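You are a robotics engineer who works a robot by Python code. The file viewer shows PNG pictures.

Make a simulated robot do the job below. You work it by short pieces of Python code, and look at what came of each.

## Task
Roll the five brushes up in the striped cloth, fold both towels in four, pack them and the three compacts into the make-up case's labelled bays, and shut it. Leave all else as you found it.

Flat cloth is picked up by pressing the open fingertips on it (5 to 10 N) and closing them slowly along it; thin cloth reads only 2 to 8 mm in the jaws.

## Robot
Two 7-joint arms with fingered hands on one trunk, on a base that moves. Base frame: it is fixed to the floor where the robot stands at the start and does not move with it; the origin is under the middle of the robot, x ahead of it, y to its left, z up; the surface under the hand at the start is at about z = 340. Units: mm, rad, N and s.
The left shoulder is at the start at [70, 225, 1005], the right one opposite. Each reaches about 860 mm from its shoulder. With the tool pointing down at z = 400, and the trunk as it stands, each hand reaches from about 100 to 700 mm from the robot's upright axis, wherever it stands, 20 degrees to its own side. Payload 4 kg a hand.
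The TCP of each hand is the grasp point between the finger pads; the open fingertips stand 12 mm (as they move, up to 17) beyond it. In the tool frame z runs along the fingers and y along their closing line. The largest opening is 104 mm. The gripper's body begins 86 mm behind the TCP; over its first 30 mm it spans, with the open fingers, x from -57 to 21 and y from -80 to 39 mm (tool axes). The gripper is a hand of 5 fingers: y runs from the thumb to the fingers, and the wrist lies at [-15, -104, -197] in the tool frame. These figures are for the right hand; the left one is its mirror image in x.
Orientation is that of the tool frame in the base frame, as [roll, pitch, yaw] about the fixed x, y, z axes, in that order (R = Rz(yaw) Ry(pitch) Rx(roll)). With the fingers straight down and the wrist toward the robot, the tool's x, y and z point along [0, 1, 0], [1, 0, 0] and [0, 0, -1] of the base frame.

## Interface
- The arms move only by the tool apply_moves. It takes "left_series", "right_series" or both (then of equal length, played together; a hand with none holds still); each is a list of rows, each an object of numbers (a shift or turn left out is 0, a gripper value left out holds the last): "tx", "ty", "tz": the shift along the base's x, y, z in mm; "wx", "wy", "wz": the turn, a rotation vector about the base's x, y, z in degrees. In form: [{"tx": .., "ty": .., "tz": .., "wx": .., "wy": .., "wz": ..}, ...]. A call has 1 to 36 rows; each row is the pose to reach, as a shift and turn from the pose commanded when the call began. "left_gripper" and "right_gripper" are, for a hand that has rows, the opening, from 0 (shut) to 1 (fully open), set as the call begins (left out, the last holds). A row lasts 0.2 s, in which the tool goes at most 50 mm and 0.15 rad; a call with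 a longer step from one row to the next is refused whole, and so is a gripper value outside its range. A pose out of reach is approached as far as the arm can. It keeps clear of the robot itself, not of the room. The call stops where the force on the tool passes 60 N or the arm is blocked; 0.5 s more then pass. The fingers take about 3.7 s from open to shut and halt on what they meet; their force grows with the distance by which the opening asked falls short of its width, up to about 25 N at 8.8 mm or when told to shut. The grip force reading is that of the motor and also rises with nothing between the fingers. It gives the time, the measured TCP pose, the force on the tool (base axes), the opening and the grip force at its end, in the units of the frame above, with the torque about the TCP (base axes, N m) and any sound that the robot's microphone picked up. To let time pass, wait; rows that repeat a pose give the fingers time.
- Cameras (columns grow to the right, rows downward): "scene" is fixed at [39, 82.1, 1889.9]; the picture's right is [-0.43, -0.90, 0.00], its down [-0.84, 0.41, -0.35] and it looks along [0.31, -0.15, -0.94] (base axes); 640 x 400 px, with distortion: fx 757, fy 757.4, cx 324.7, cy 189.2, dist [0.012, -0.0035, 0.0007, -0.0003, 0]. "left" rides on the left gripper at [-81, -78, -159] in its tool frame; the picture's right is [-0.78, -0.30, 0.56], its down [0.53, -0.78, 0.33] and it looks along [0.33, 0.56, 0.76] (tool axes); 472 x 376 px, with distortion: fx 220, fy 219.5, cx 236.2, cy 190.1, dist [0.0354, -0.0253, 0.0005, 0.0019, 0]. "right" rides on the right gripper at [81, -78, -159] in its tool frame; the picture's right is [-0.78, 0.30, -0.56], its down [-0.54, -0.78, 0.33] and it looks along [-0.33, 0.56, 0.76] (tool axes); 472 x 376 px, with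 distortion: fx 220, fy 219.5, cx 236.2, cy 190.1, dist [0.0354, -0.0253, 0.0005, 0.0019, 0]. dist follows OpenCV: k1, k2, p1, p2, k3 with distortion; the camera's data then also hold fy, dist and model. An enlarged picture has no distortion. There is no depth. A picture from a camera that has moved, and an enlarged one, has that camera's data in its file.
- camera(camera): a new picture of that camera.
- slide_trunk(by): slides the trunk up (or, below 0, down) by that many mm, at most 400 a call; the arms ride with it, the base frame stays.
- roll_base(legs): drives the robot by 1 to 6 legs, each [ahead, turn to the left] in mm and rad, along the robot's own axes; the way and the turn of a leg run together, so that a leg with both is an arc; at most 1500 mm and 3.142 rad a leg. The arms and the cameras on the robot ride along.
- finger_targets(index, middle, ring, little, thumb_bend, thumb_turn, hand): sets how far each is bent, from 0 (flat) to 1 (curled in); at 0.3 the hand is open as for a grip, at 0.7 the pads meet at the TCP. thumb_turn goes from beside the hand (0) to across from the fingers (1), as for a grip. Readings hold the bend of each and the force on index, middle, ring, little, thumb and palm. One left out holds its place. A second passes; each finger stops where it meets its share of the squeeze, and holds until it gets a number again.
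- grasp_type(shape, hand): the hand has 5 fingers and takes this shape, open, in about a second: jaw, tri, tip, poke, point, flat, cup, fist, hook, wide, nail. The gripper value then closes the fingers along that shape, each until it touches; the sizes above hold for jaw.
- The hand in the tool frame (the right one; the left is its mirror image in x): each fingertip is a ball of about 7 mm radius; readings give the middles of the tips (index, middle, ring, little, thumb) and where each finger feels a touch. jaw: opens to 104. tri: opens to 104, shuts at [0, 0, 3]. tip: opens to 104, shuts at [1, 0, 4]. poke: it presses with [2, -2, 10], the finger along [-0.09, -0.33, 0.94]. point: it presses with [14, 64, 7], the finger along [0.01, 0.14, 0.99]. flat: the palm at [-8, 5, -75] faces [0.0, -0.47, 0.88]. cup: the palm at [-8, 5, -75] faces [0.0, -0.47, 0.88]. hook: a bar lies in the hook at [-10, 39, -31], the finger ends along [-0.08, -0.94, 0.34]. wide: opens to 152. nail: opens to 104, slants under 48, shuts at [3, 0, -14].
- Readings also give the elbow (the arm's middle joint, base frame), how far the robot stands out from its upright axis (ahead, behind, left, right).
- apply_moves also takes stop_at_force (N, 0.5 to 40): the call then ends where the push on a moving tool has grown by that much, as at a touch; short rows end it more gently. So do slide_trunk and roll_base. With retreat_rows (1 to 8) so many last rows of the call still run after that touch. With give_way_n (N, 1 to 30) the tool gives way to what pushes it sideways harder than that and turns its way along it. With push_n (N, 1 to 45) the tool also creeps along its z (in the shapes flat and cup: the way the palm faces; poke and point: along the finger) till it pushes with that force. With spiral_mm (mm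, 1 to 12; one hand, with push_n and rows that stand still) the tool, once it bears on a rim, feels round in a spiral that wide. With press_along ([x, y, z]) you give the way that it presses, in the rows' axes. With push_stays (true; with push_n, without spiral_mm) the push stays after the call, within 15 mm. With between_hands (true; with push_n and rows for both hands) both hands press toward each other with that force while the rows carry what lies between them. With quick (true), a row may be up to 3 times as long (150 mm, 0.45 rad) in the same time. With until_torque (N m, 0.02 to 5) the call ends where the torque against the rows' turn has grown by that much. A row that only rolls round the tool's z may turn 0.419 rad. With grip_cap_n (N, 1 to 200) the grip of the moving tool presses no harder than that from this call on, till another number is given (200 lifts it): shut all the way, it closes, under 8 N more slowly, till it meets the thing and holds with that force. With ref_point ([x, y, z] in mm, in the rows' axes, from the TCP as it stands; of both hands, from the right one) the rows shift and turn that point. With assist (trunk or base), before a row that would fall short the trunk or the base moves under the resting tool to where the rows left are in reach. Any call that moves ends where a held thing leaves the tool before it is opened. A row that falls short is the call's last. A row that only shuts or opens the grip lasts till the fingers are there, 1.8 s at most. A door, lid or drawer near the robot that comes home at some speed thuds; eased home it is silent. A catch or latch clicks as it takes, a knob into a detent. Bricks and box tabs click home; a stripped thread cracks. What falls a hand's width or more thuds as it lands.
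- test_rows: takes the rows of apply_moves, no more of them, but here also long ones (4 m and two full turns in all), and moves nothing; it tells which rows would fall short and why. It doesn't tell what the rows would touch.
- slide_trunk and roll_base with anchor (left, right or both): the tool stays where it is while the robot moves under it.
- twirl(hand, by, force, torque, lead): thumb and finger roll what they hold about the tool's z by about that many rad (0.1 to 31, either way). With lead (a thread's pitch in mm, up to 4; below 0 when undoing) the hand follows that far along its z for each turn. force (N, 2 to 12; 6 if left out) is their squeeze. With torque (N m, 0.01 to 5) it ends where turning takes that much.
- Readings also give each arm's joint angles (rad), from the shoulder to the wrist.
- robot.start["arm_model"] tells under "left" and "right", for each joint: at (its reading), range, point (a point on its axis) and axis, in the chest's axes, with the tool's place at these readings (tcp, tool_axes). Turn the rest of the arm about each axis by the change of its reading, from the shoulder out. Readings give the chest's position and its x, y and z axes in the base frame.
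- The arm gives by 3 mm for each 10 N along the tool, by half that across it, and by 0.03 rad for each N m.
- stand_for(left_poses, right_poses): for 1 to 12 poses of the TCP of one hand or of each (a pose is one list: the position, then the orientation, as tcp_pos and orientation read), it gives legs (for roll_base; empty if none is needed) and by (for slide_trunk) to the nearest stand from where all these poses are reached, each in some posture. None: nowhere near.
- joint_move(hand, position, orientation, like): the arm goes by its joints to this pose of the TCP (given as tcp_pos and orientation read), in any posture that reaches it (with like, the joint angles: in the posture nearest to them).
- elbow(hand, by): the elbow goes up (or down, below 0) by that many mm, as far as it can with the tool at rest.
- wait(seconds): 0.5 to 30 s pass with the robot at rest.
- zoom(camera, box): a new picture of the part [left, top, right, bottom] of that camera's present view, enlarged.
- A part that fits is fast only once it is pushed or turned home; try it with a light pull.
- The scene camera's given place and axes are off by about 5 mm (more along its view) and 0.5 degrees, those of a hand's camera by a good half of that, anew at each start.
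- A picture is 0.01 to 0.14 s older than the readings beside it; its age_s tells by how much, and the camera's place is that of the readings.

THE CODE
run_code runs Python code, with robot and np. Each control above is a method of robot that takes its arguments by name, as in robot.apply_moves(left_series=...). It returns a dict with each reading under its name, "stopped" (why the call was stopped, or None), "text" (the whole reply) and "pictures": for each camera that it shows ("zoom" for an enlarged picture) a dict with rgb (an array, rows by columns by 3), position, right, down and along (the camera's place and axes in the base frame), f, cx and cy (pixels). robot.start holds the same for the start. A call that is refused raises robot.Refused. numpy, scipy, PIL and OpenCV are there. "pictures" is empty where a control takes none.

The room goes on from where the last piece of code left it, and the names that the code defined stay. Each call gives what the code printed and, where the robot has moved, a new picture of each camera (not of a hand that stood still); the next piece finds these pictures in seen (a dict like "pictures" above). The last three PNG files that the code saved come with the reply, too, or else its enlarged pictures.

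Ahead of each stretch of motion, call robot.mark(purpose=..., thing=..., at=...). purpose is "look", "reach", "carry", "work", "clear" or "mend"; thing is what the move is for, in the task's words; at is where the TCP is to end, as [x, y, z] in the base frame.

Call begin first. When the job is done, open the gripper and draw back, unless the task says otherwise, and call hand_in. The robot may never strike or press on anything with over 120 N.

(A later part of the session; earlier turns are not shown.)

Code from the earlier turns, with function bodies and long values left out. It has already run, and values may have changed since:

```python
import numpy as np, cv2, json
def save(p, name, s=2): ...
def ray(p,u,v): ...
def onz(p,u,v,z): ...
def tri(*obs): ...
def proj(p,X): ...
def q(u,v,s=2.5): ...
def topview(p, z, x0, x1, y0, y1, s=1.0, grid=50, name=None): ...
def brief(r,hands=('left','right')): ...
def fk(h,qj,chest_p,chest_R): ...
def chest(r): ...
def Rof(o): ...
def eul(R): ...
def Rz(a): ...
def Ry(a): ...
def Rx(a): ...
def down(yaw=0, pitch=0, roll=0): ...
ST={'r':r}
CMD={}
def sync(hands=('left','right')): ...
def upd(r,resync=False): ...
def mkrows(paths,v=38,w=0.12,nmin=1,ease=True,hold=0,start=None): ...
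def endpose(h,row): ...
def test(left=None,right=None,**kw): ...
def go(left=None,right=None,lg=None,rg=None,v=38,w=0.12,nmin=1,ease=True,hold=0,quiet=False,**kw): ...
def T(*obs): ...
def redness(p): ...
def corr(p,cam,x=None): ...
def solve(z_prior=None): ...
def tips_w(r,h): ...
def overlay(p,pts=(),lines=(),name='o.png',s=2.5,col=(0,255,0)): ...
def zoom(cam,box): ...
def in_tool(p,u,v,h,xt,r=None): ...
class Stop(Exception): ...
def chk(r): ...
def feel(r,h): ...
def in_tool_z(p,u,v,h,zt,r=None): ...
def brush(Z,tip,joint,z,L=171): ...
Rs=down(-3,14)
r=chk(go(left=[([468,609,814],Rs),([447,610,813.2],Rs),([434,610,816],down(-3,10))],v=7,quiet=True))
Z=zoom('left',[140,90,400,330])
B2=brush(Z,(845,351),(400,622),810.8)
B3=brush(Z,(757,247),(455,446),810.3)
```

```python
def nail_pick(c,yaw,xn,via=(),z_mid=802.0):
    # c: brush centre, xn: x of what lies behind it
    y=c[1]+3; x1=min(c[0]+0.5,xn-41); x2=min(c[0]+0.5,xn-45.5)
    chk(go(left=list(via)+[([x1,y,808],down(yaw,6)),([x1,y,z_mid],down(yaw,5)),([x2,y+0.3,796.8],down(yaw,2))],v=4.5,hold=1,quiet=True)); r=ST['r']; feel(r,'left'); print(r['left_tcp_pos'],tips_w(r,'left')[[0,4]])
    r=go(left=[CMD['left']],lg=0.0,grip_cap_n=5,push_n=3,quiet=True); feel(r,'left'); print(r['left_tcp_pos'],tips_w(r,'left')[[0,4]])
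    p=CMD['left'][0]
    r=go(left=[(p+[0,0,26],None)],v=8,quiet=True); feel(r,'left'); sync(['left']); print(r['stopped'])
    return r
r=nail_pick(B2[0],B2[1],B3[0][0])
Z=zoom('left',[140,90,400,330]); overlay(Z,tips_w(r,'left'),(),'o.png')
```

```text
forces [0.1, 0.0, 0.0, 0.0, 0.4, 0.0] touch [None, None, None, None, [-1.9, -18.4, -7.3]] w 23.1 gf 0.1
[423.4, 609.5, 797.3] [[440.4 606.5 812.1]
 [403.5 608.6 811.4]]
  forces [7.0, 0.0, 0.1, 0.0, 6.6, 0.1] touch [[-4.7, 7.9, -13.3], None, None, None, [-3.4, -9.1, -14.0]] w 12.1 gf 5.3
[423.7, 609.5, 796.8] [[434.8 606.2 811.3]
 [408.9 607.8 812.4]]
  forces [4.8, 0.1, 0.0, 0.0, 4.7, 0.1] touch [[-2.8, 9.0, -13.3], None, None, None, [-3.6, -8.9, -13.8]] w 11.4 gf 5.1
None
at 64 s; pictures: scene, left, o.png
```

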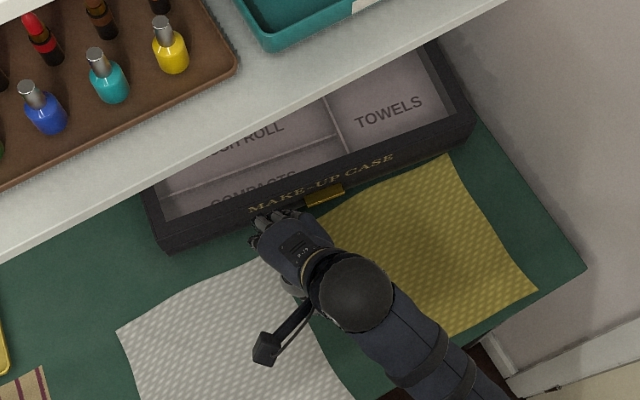

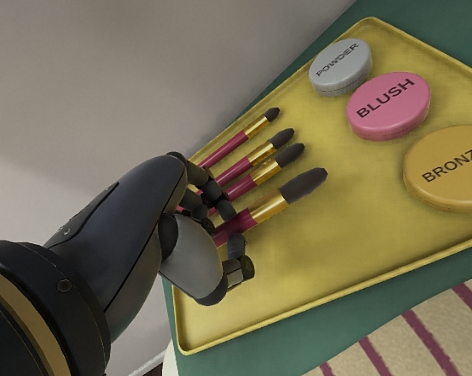

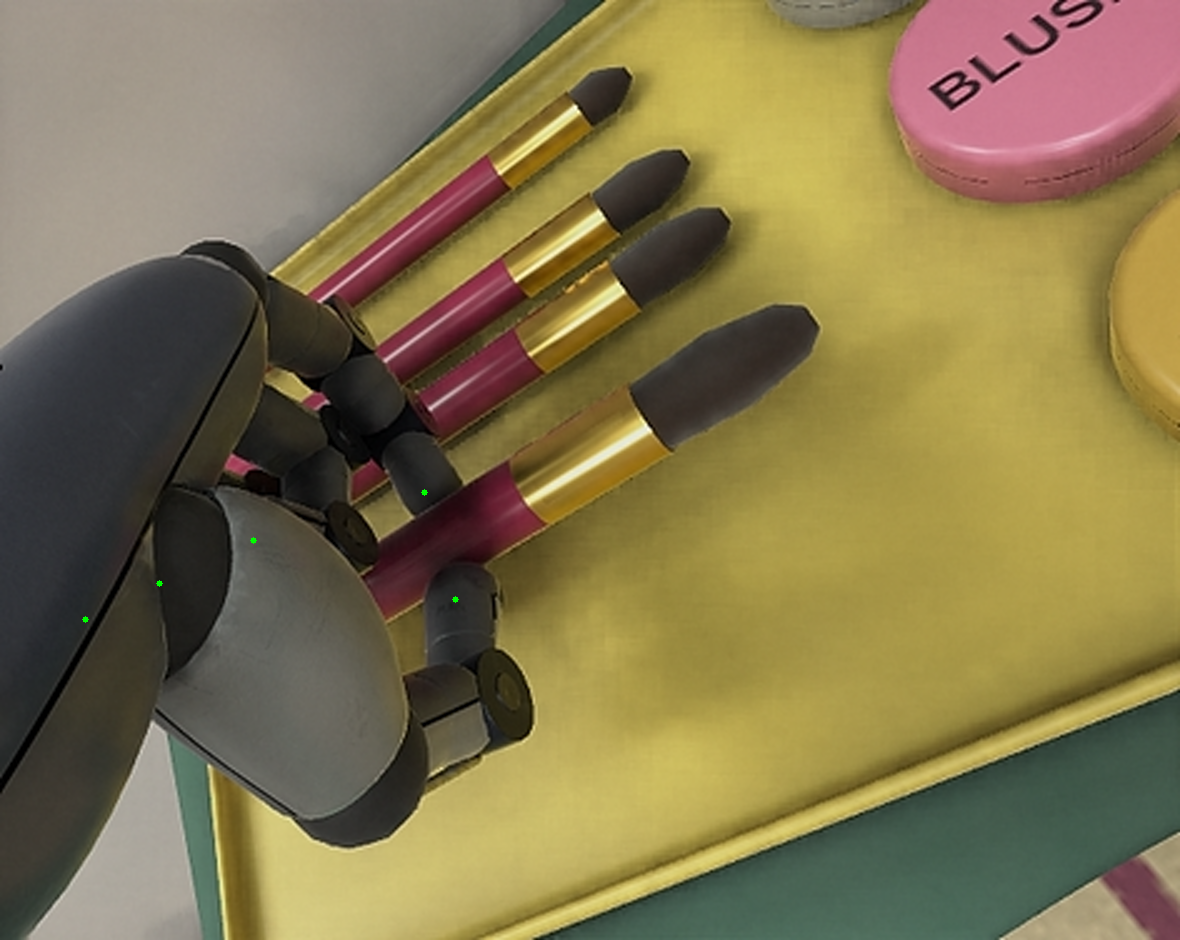

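```python
def held(Z,tip,joint):
    a=in_tool_z(Z,*q(*tip),'left',-14);b=in_tool_z(Z,*q(*joint),'left',-14);ax=(b-a)/np.linalg.norm(b-a);c=a+ax*85.5
    print('held centre (tool)',c,'skew',round(np.degrees(np.arctan2(ax[1],ax[0])),1));return c
hc=held(Z,(813,318),(528,493))
robot.mark(purpose='carry',thing='second brush onto the striped cloth',at=[190,500,808])
Rp=down(3.3,22)
tgt=np.array([185,499,840])-Rp@hc
r=chk(go(left=[([390,596,838],down(-2,5)),([240,520,838],down(2,17)),(tgt,Rp)],v=28)); feel(r,'left')
Z=zoom('left',[140,90,400,330]); save(Z,'o.png',2.5)
```

```text
held centre (tool) [ -3.5  -1.6 -14. ] skew 0.3
t 67.0 stopped: None | base [-128.4, 179.9, 0.088] chest [-130.6, 179.2, 1328.9]
  left pos [191.2, 502.3, 828.0] ori [2.759, 0.005, 1.63] F [2.7, -4.2, 1.2] w 11.4 gf 5.1 elbow [-99.0, 705.0, 1181.0]
  forces [4.6, 0.0, 0.1, 0.0, 4.8, 0.0] touch [[-3.3, 5.8, -14.0], None, None, None, [-2.0, -9.3, -13.6]] w 11.4 gf 5.1
at 67 s; pictures: scene, left, o.png
```

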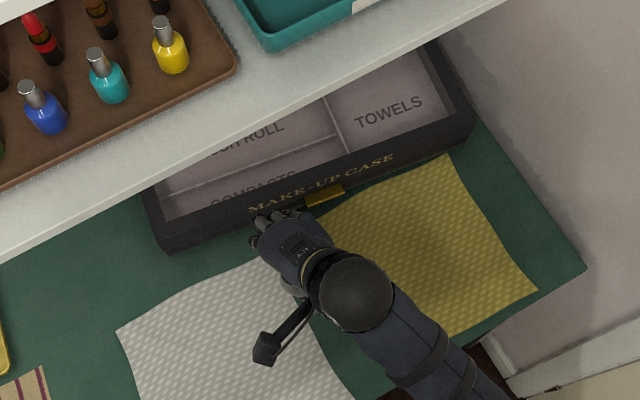

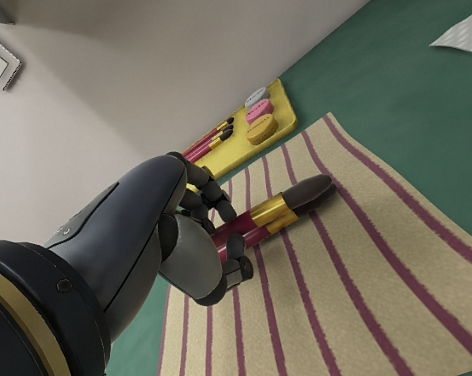

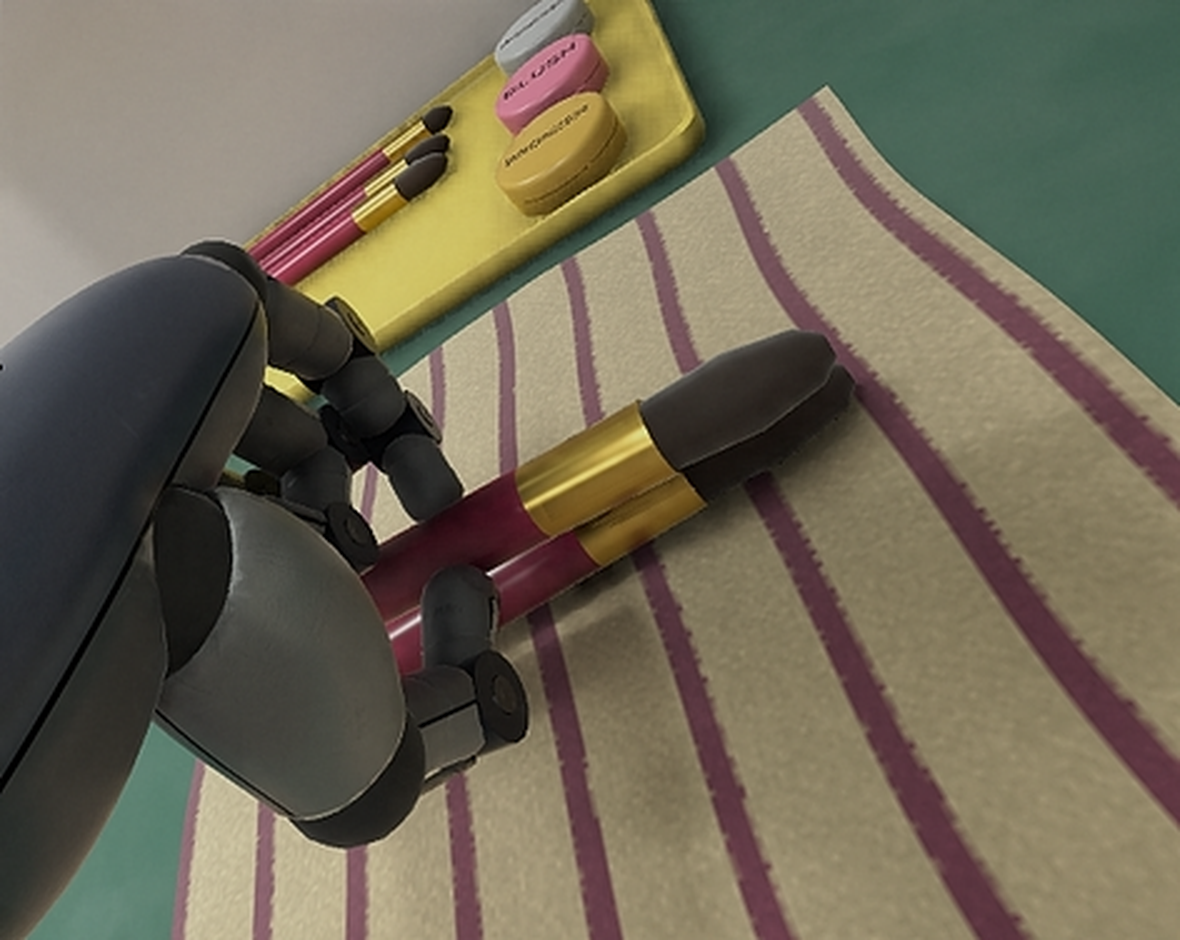

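```python
def axis_from_edge(Z,pts,z,rad,side):
    out=[]
    for uv in pts:
        o,d=ray(Z,*q(*uv)); P=onz(Z,*q(*uv),z); s=abs(d[2])/np.hypot(d[0],d[2]); out.append(P+[side*rad/s,0,0])
    return np.array(out)
print(axis_from_edge(Z,[(398,672),(500,622),(596,567),(705,502)],809.3,7.8,+1), onz(Z,*q(848,380),809.3))
hc=held(Z,(828,343),(533,503))
```

```text
[[197.6 538.  809.3]
 [197.5 506.5 809.3]
 [199.5 479.5 809.3]
 [202.2 451.3 809.3]] [203.9 414.4 809.3]
held centre (tool) [ -3.1  -2.7 -14. ] skew 3.1
at 67 s; pictures: none, as the robot has not moved
```

```python
Rp=down(2.5,22)
tgt=np.array([182.5,499,821])-Rp@hc
r=chk(go(left=[(tgt,Rp)],v=8,quiet=True)); feel(r,'left'); print(r['left_tcp_pos'],tgt)
robot.mark(purpose='clear',thing='second brush',at=(tgt+[0,0,25]).tolist())
r=go(left=[CMD['left']],lg=0.2,quiet=True); feel(r,'left'); print(r['stopped'])
Z=zoom('left',[140,90,400,330]); save(Z,'o.png',2.5)
```

```text
forces [4.8, 0.1, 0.1, 0.0, 4.8, 0.0] touch [[-3.6, 6.7, -14.7], None, None, None, [-2.1, -8.0, -14.1]] w 10.6 gf 5.2
[190.1, 502.2, 809.0] [190.1 502.4 809. ]
  forces [0.1, 0.0, 0.1, 0.0, 0.0, 0.0] touch None w 20.7 gf 0.2
None
at 69 s; pictures: scene, left, o.png
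```

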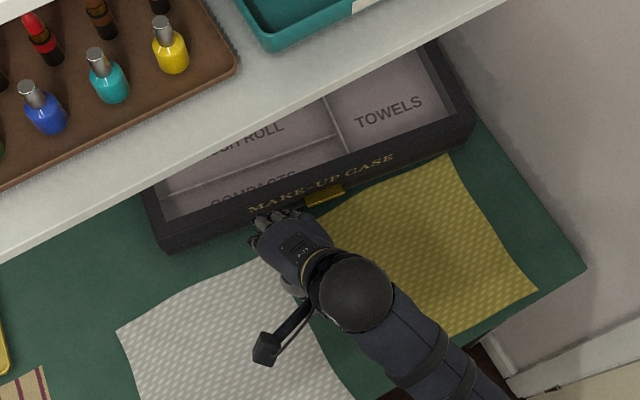

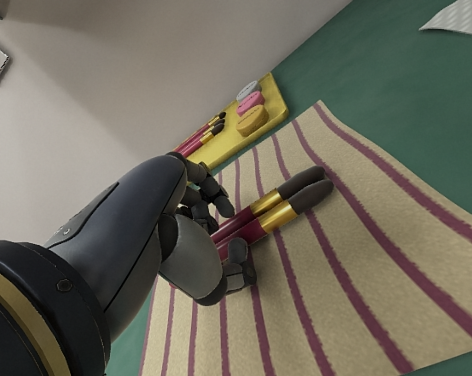

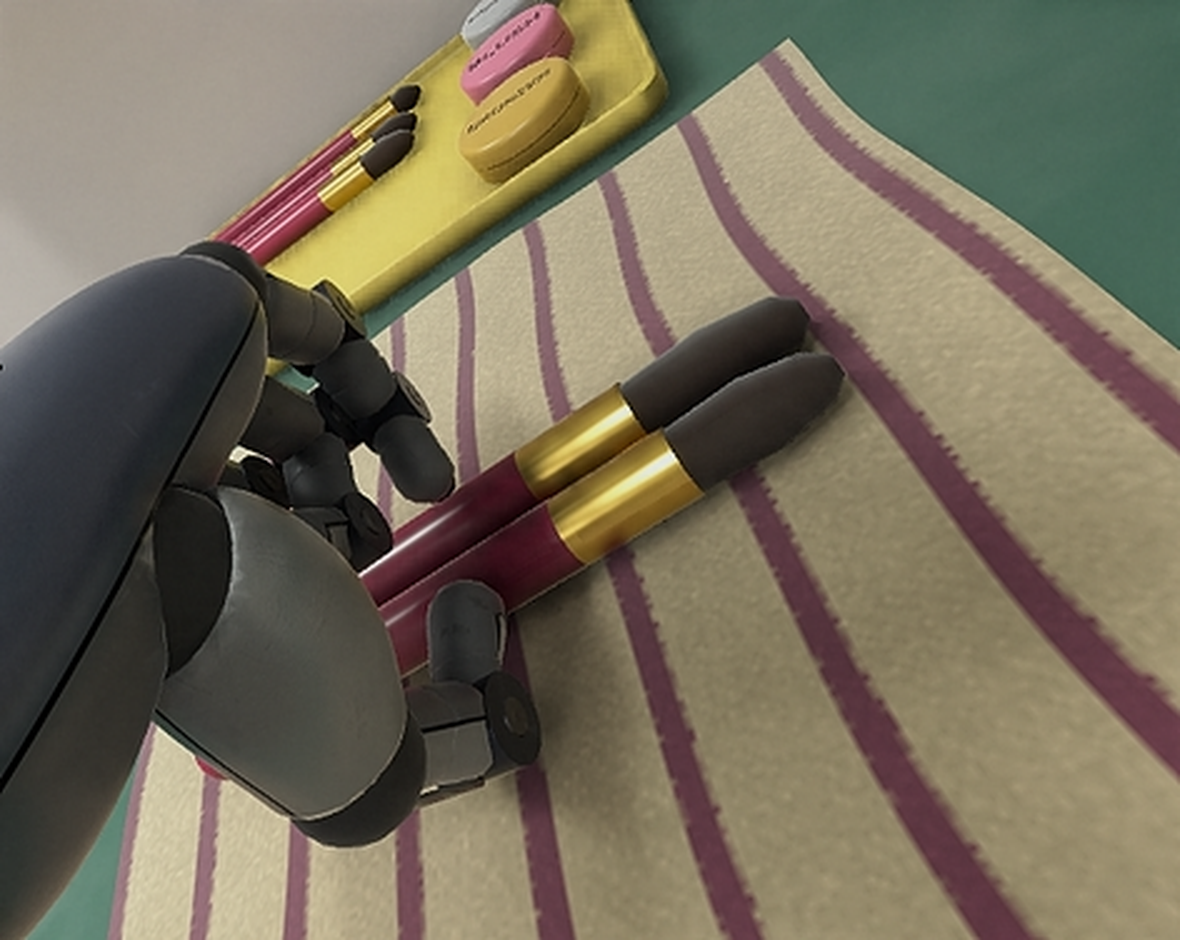

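```python
C1=brush(Z,(805,315),(400,558),809.5);C2=brush(Z,(838,370),(400,637),809.2)
robot.mark(purpose='reach',thing='third brush',at=[450,609,797])
p=CMD['left'][0];Rs=down(-4,14)
r=chk(go(left=[(p+[0,0,24],None),([330,555,850],down(0,17)),([500,606,834],Rs),([508,608,822],Rs)],v=36,quiet=True)); sync(['left'])
r=chk(go(left=[([508,608,814.2],Rs)],v=4,quiet=True)); feel(r,'left'); print(r['left_tcp_pos'])
r=chk(go(left=[([486,609.5,812.8],Rs),([465,611,812],Rs),([452,611,815],down(-4,10))],v=7,quiet=True)); feel(r,'left'); print(r['left_tcp_pos'])
Z=zoom('left',[140,90,400,330]); overlay(Z,tips_w(r,'left'),(),'o.png')
```

```text
centre [201.1 499.4 809.5] yaw 1.2
centre [179.3 499.5 809.2] yaw 3.9
  forces [0.0, 0.0, 0.1, 0.0, 2.5, 0.1] touch [None, None, None, None, [-0.3, -37.4, -12.0]] w 20.7 gf 0.0
[507.9, 608.6, 815.3]
  forces [0.0, 0.0, 0.1, 0.1, 0.1, 0.0] touch None w 21.3 gf 0.0
[451.9, 611.5, 814.9]
at 76 s; pictures: scene, left, o.png
```

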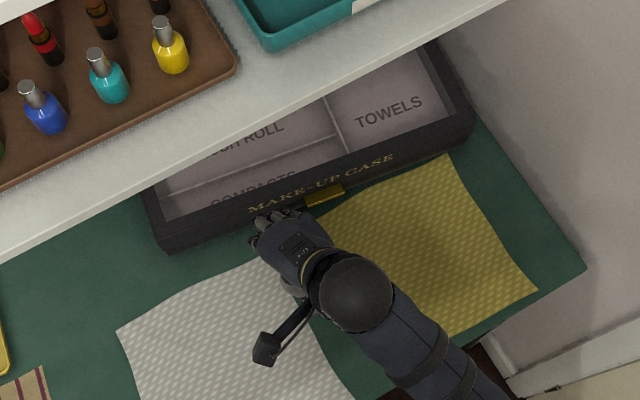

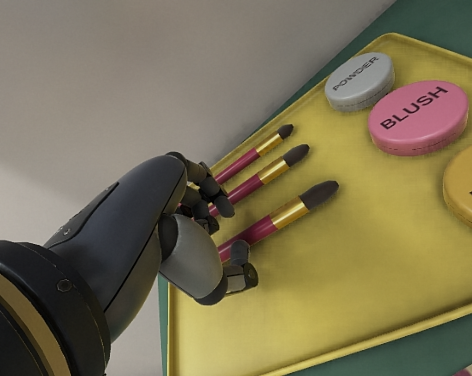

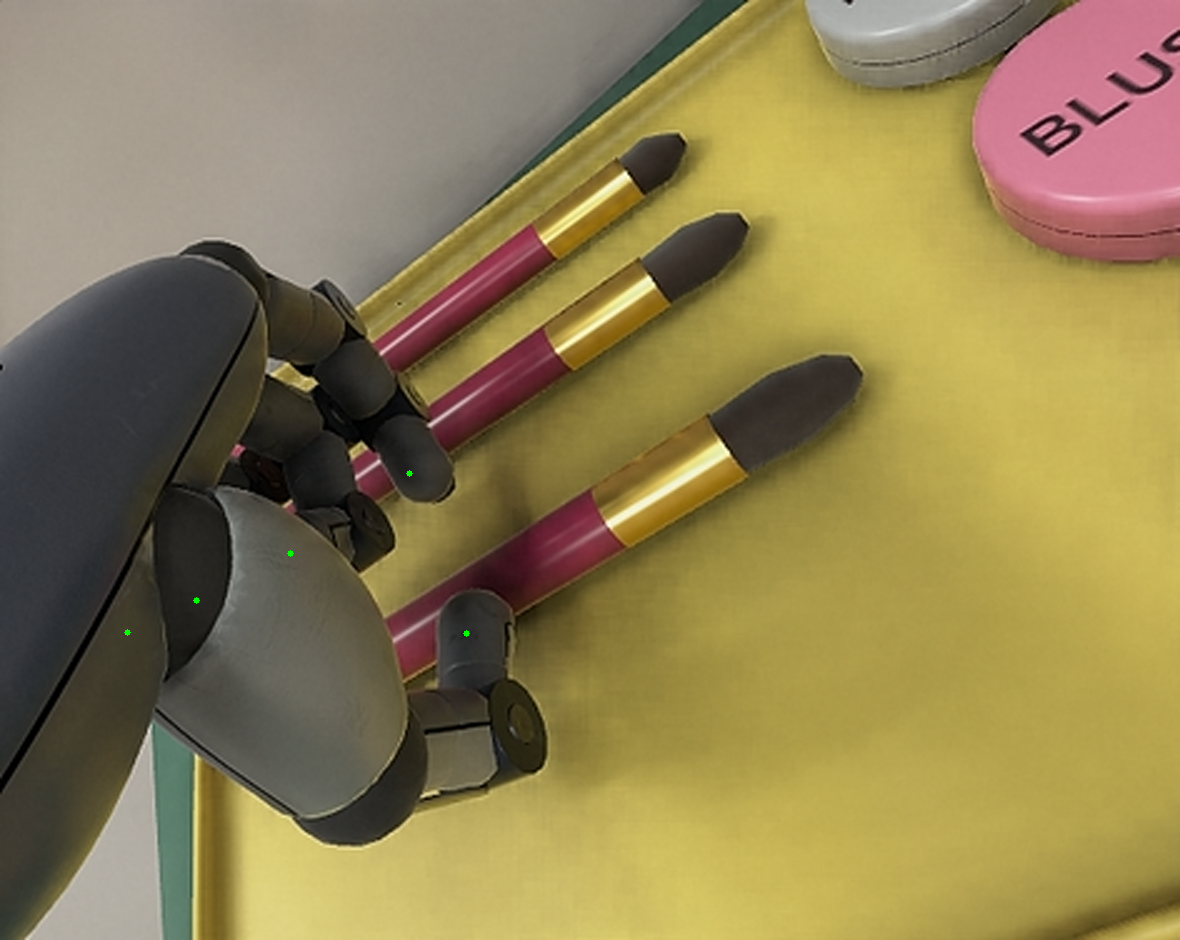

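```python
B3=brush(Z,(857,368),(400,645),810.3);B4=brush(Z,(743,222),(445,425),809.9);B5=brush(Z,(682,143),(395,347),809.4)
r=nail_pick(B3[0]+[1.5,0,0],B3[1],B4[0][0])
Z=zoom('left',[140,90,400,330]); overlay(Z,tips_w(r,'left'),(),'o.png')
```

```text
centre [444.4 606.8 810.3] yaw -3.0
centre [495.6 604.4 809.9] yaw -4.0
centre [534.9 602.3 809.4] yaw -5.6
  forces [0.0, 0.0, 0.1, 0.0, 1.1, 0.1] touch [None, None, None, None, [-1.1, -19.9, -7.1]] w 20.9 gf 0.1
[446.6, 610.0, 797.4] [[464.3 607.4 812.2]
 [427.6 607.9 812. ]]
  forces [4.7, 0.0, 0.1, 0.0, 4.2, 0.0] touch [[-4.2, 6.7, -12.4], None, None, None, [-3.0, -9.5, -13.9]] w 11.7 gf 4.9
[446.4, 610.6, 797.0] [[457.1 605.2 811.3]
 [431.3 608.8 811.9]]
  forces [4.5, 0.1, 0.0, 0.0, 4.4, 0.0] touch [[-3.0, 6.5, -13.7], None, None, None, [-2.5, -7.7, -13.3]] w 10.8 gf 5.1
None
at 80 s; pictures: scene, left, o.png
```

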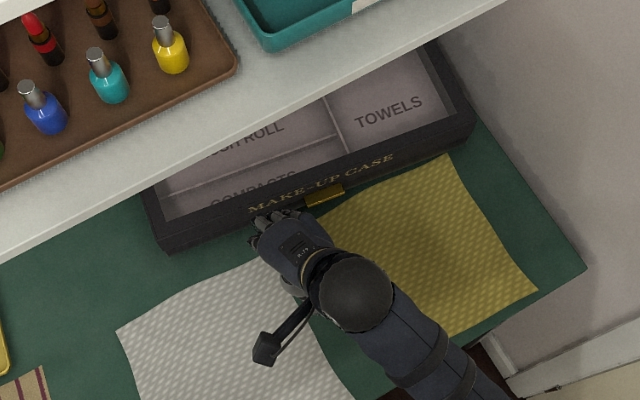

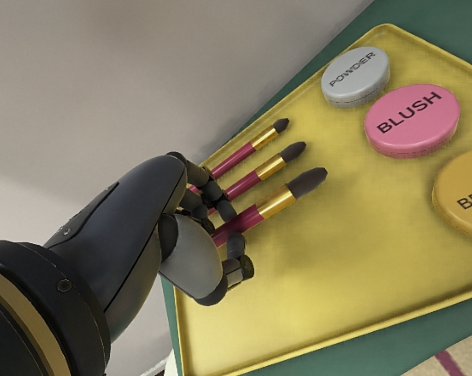

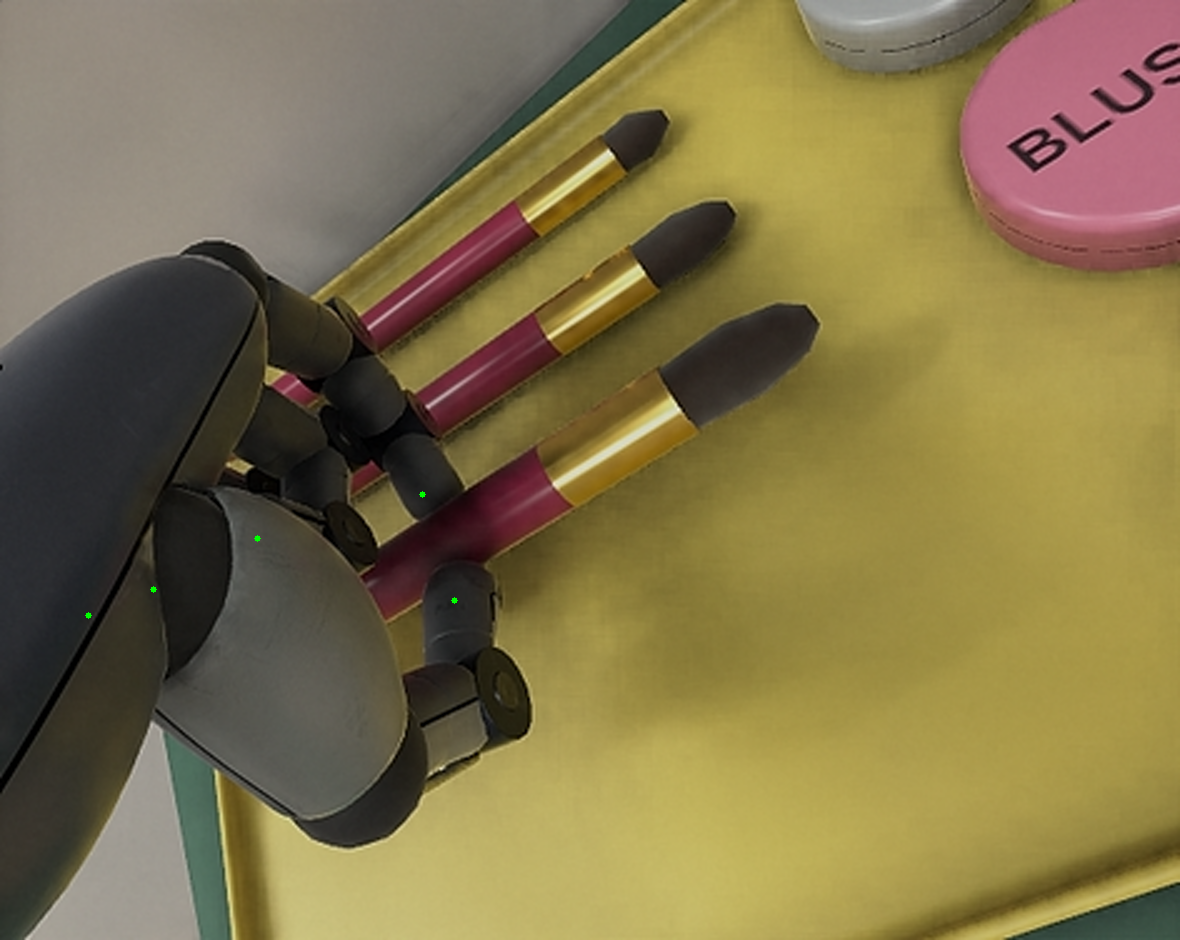

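```python
hc=held(Z,(813,316),(556,476))
robot.mark(purpose='carry',thing='third brush onto the striped cloth',at=[171,502,808])
Rp=down(2.5,22)
tgt=np.array([163.5,499,820])-Rp@hc
r=chk(go(left=[([400,596,838],down(-2,5)),([225,518,838],down(2,17)),(tgt+[0,0,14],Rp),(tgt,Rp)],v=28,quiet=True)); feel(r,'left'); print(r['left_tcp_pos'],tgt)
robot.mark(purpose='clear',thing='third brush',at=tgt.tolist())
r=go(left=[CMD['left']],lg=0.2,quiet=True); feel(r,'left'); print(r['stopped'])
Z=zoom('left',[140,90,400,330]); save(Z,'o.png',2.5)
```

```text
held centre (tool) [ -3.7  -1.8 -14. ] skew -0.1
  forces [4.5, 0.0, 0.0, 0.0, 4.4, 0.0] touch [[-3.1, 6.5, -12.9], None, None, None, [-2.6, -9.3, -13.4]] w 10.8 gf 5.1
[169.3, 503.0, 808.0] [170.2 503.  807.7]
  forces [0.0, 0.0, 0.0, 0.0, 0.1, 0.0] touch None w 20.5 gf 0.1
None
at 84 s; pictures: scene, left, o.png
```

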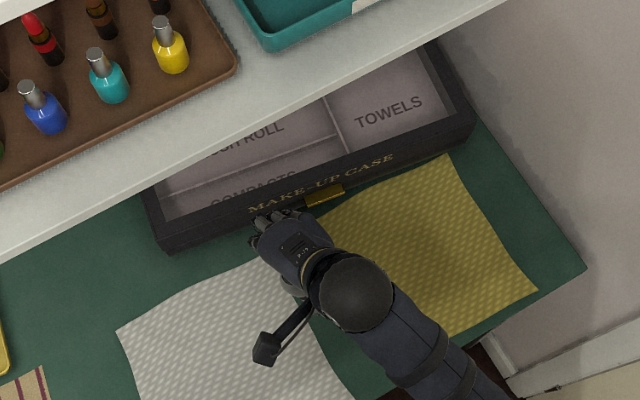

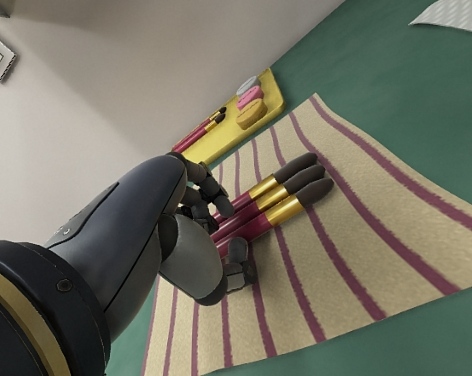

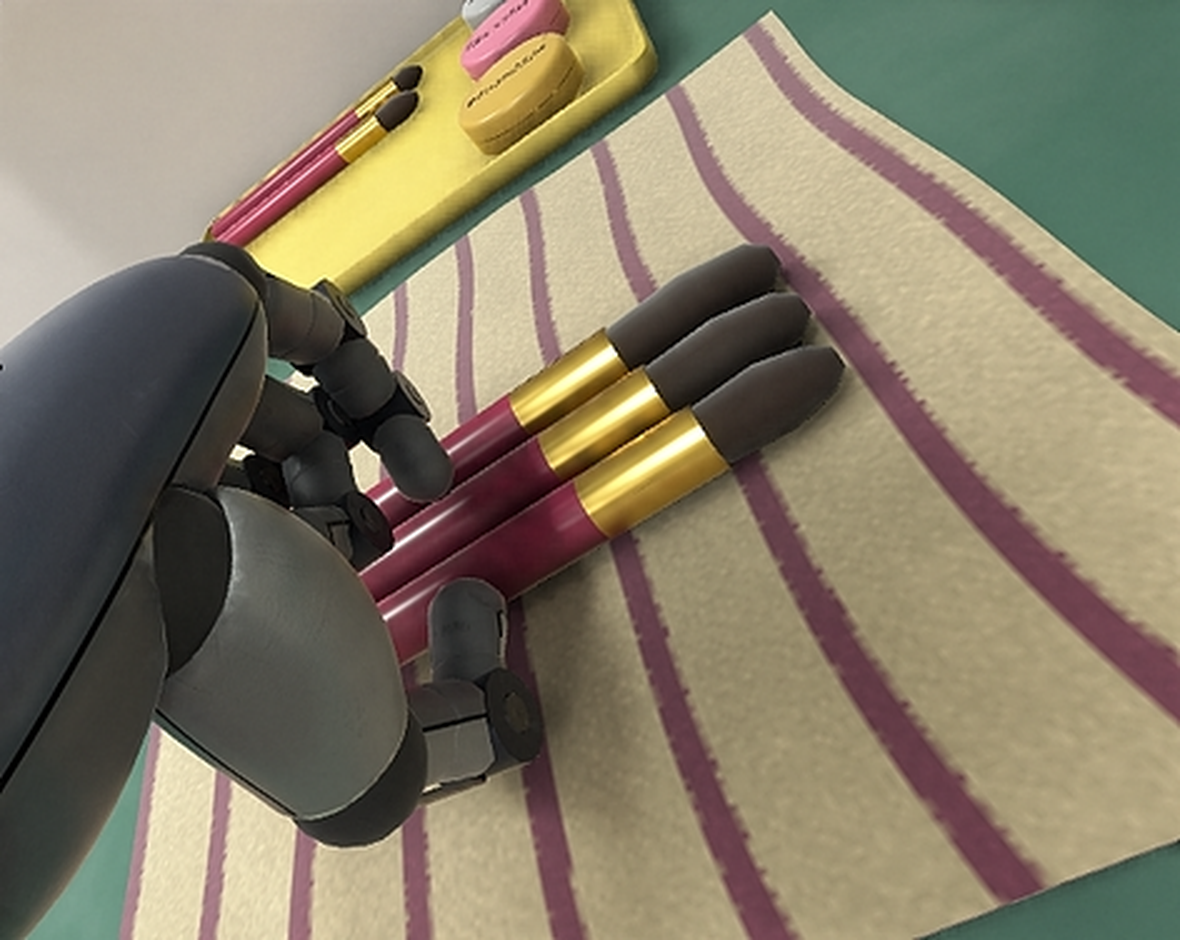

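```python
print(axis_from_edge(Z,[(400,663),(606,540),(728,465)],808.4,6.9,+1))
print(axis_from_edge(Z,[(380,602),(575,478),(690,408)],808.4,6.9,-1))
print(axis_from_edge(Z,[(360,573),(535,438),(644,366)],808.9,7.4,-1))
print(axis_from_edge(Z,[(368,491),(509,398),(605,330)],809.4,7.9,-1))
print(onz(Z,*q(838,360),808.4),onz(Z,*q(805,308),808.9),onz(Z,*q(775,258),809.4))
print('near edge',onz(Z,*q(925,935),801.5),onz(Z,*q(1175,840),801.5))
```

```text
[[160.8 521.5 808.4]
 [164.6 467.7 808.4]
 [167.  440.1 808.4]]
[[161.1 528.3 808.4]
 [164.9 471.7 808.4]
 [166.1 443.  808.4]]
[[171.9 535.2 808.9]
 [181.7 479.8 808.9]
 [183.6 449.3 808.9]]
[[197.2 533.8 809.4]
 [198.8 485.2 809.4]
 [201.3 455.5 809.4]]
[167.7 414.1 808.4] [184.7 414.2 808.9] [203.6 414.  809.4]
near edge [ 80.2 440.6 801.5] [ 82.5 411.1 801.5]
at 84 s; pictures: none, as the robot has not moved
```

```python
robot.mark(purpose='reach',thing='fourth brush',at=[490,607,797])
p=CMD['left'][0]
r=chk(go(left=[(p+[0,0,24],None),([320,552,850],down(0,14)),([486,605,832],down(-4,6)),([494,607.4,815],down(-4,6))],v=36,quiet=True)); sync(['left'])
r=nail_pick(B4[0],B4[1],B5[0][0])
Z=zoom('left',[140,90,400,330]); overlay(Z,tips_w(r,'left'),(),'o.png')
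```

```text
forces [1.6, 0.1, 0.0, 0.0, 1.4, 0.1] touch [[-6.2, 14.3, -6.5], None, None, None, [-0.9, -18.9, -8.3]] w 20.9 gf 0.1
[489.3, 608.1, 797.4] [[506.2 605.  812.1]
 [470.4 606.4 812.9]]
  forces [3.7, 0.0, 0.1, 0.1, 3.8, 0.0] touch [[-2.8, 7.2, -13.3], None, None, None, [-2.9, -8.0, -14.0]] w 11.2 gf 4.8
[488.9, 608.1, 797.0] [[500.  604.6 811.8]
 [473.5 605.4 812.7]]
  forces [3.6, 0.1, 0.0, 0.0, 3.7, 0.1] touch [[-2.8, 6.7, -14.0], None, None, None, [-3.0, -8.3, -14.0]] w 8.8 gf 5.0
None
at 92 s; pictures: scene, left, o.png
```

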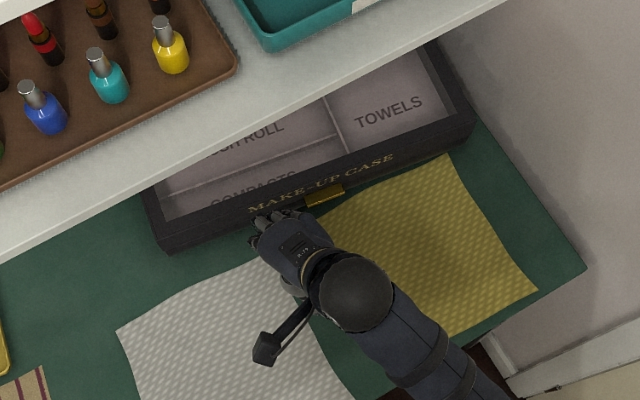

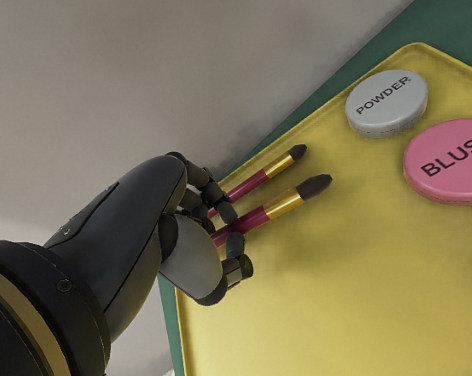

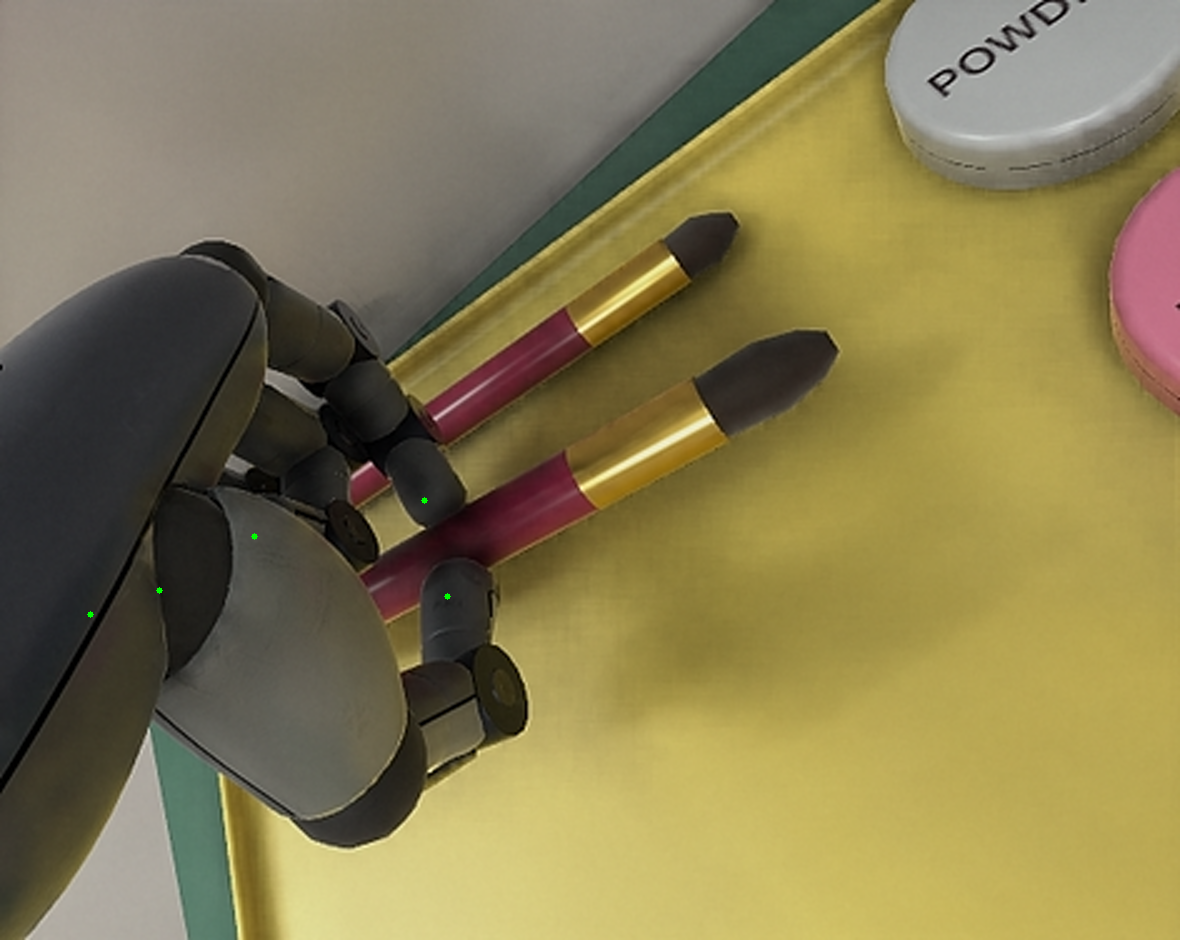

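```python
hc=held(Z,(832,342),(581,480))
B5=brush(Z,(733,223),(440,425),809.4)
robot.mark(purpose='carry',thing='fourth brush onto the others',at=[191,502,811])
Rp=down(3,5)
tgt=np.array([188.7,499,825.5])-Rp@hc
r=go(left=[([430,596,832],down(-2,3)),([240,518,834],down(2,5)),(tgt+[0,0,10],Rp),(tgt,Rp)],v=28,quiet=True); feel(r,'left'); print(r['stopped'],r['left_tcp_pos'],tgt)
Z=zoom('left',[140,90,400,330]); save(Z,'o.png',2.5)
```

```text
held centre (tool) [ -3.8  -3.6 -14. ] skew 2.8
centre [534.8 602.6 809.4] yaw -3.7
  forces [3.5, 0.0, 0.1, 0.0, 3.6, 0.0] touch [[-2.7, 5.0, -13.8], None, None, None, [-3.1, -7.6, -13.5]] w 8.8 gf 5.3
None [192.4, 503.0, 811.5] [193.3 503.1 811.9]
at 95 s; pictures: scene, left, o.png
```

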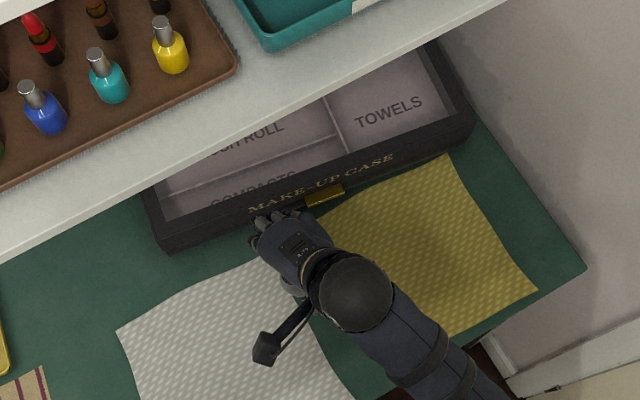

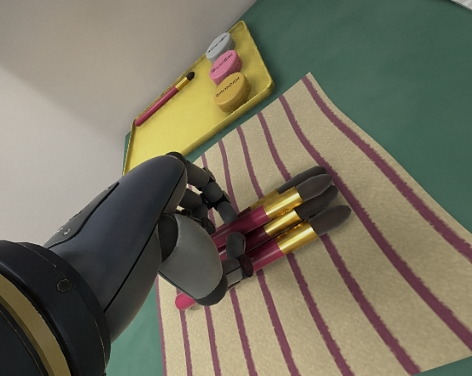

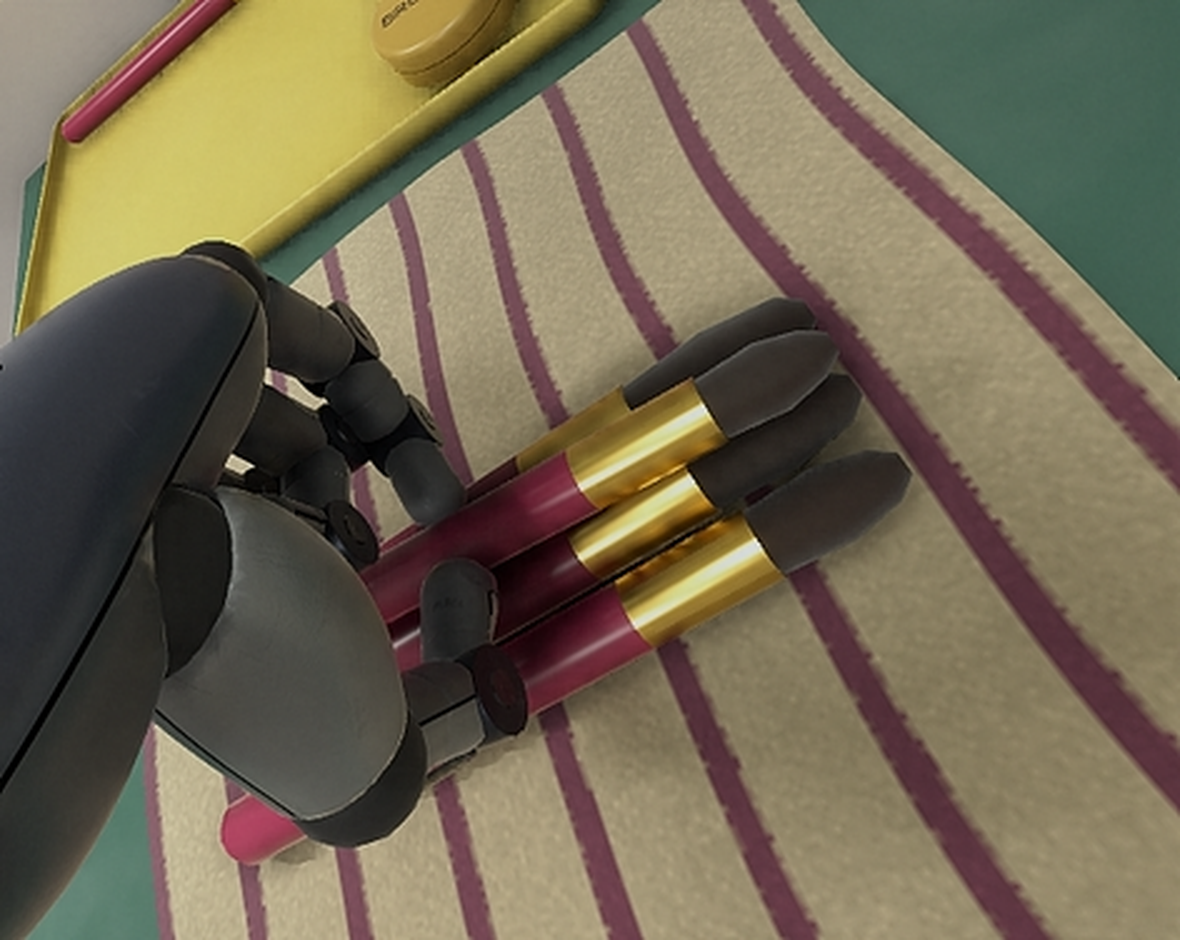

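```python
p=CMD['left'][0]
r=go(left=[(p+[0.7,0,-1.8],None)],quiet=True); feel(r,'left')
robot.mark(purpose='clear',thing='fourth brush',at=p.tolist())
r=go(left=[CMD['left']],lg=0.18,quiet=True); feel(r,'left'); print(r['stopped'])
Z=zoom('left',[140,90,400,330]); save(Z,'o.png',2.5)
```

```text
forces [3.9, 0.0, 0.0, 0.0, 4.0, 0.0] touch [[-3.7, 6.0, -12.8], None, None, None, [-3.8, -7.6, -13.2]] w 8.4 gf 5.4
  forces [0.0, 0.0, 0.0, 0.0, 0.0, 0.0] touch None w 18.5 gf 0.1
None
at 97 s; pictures: scene, left, o.png
```

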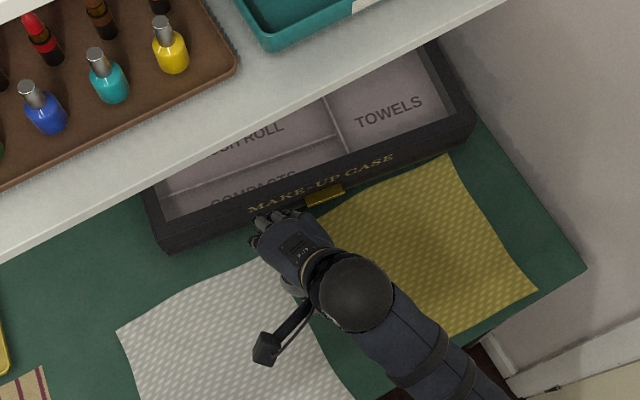

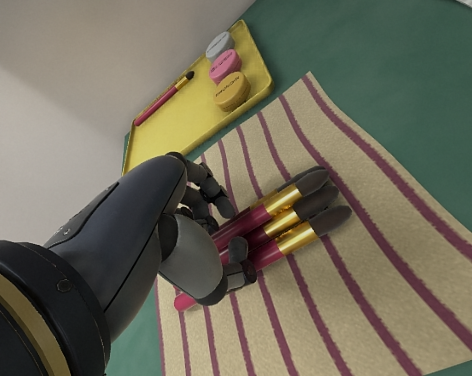

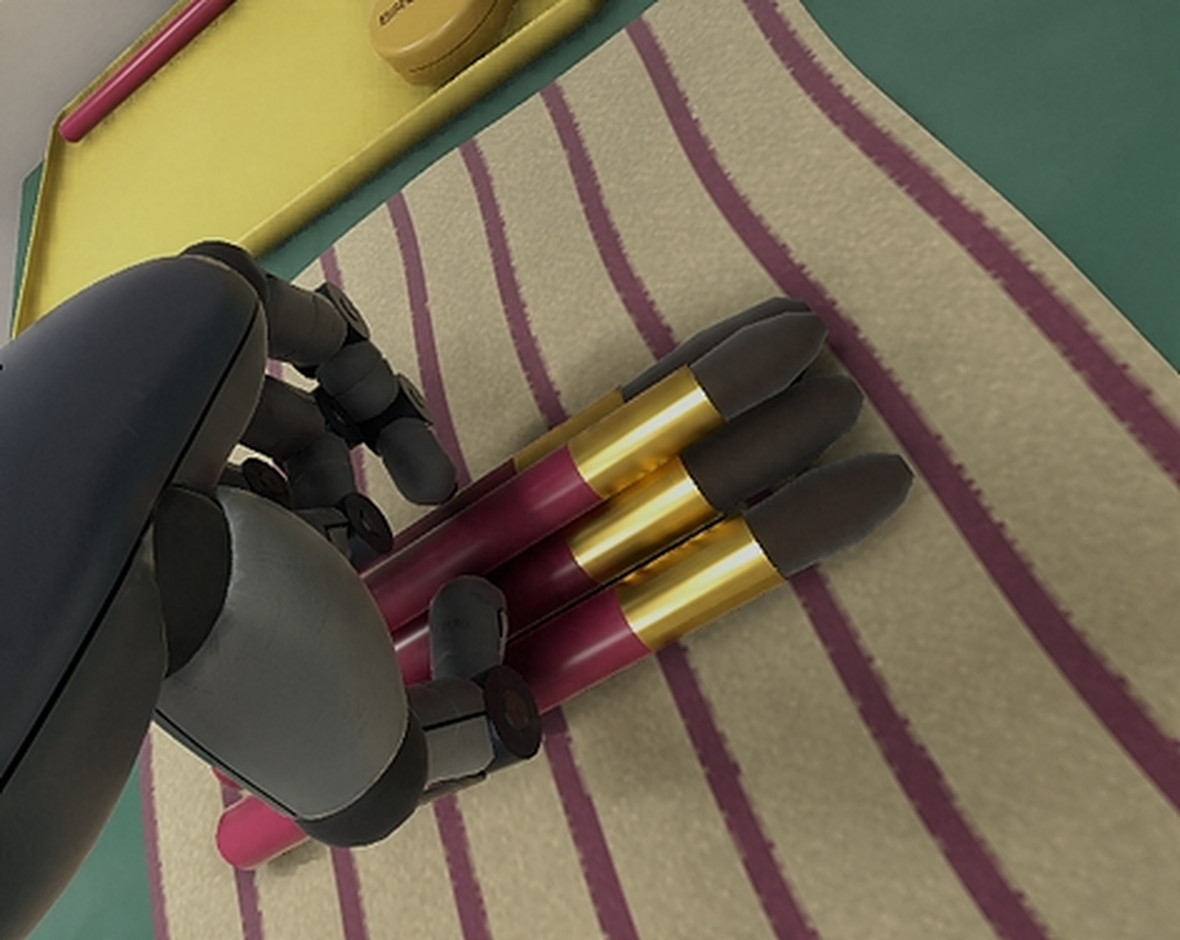

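```python
robot.mark(purpose='reach',thing='fifth brush',at=[546,605,817])
p=CMD['left'][0]
r=chk(go(left=[(p+[0,0,24],None),([330,556,858],down(0,12)),([485,601,856],down(-4,22))],v=36,quiet=True))
r=upd(robot.grasp_type(shape='poke',hand='left'),True); print(r['left_fingertips'])
Rk=down(-3.7,24); tip=np.array(r['left_fingertips'][0])
r=chk(go(left=[(np.array([535,602.5,846])-Rk@tip,Rk),(np.array([548,602.5,828])-Rk@tip,Rk)],v=22)); print(tips_w(r,'left'))
Z=zoom('left',[140,90,400,330]); overlay(Z,tips_w(r,'left'),(),'o.png')
```

```text
[[-1.9, 3.8, 4.3], [9.0, -3.5, -41.0], [25.4, -6.8, -51.5], [39.4, -8.7, -56.9], [-10.0, 0.4, -37.7]]
t 102.5 stopped: None | base [-128.4, 179.9, 0.088] chest [-130.6, 179.1, 1329.3]
  left pos [542.8, 604.1, 830.2] ori [2.724, 0.0, 1.501] F [1.3, -2.9, 1.9] w 0.0 gf 0.0 elbow [102.0, 590.0, 1122.0]
[[544.8 601.9 827.9]
 [520.4 615.2 870.6]
 [515.8 631.6 877.7]
 [512.7 643.6 882.3]
 [523.3 599.6 866.4]]
at 102 s; pictures: scene, left, o.png
```

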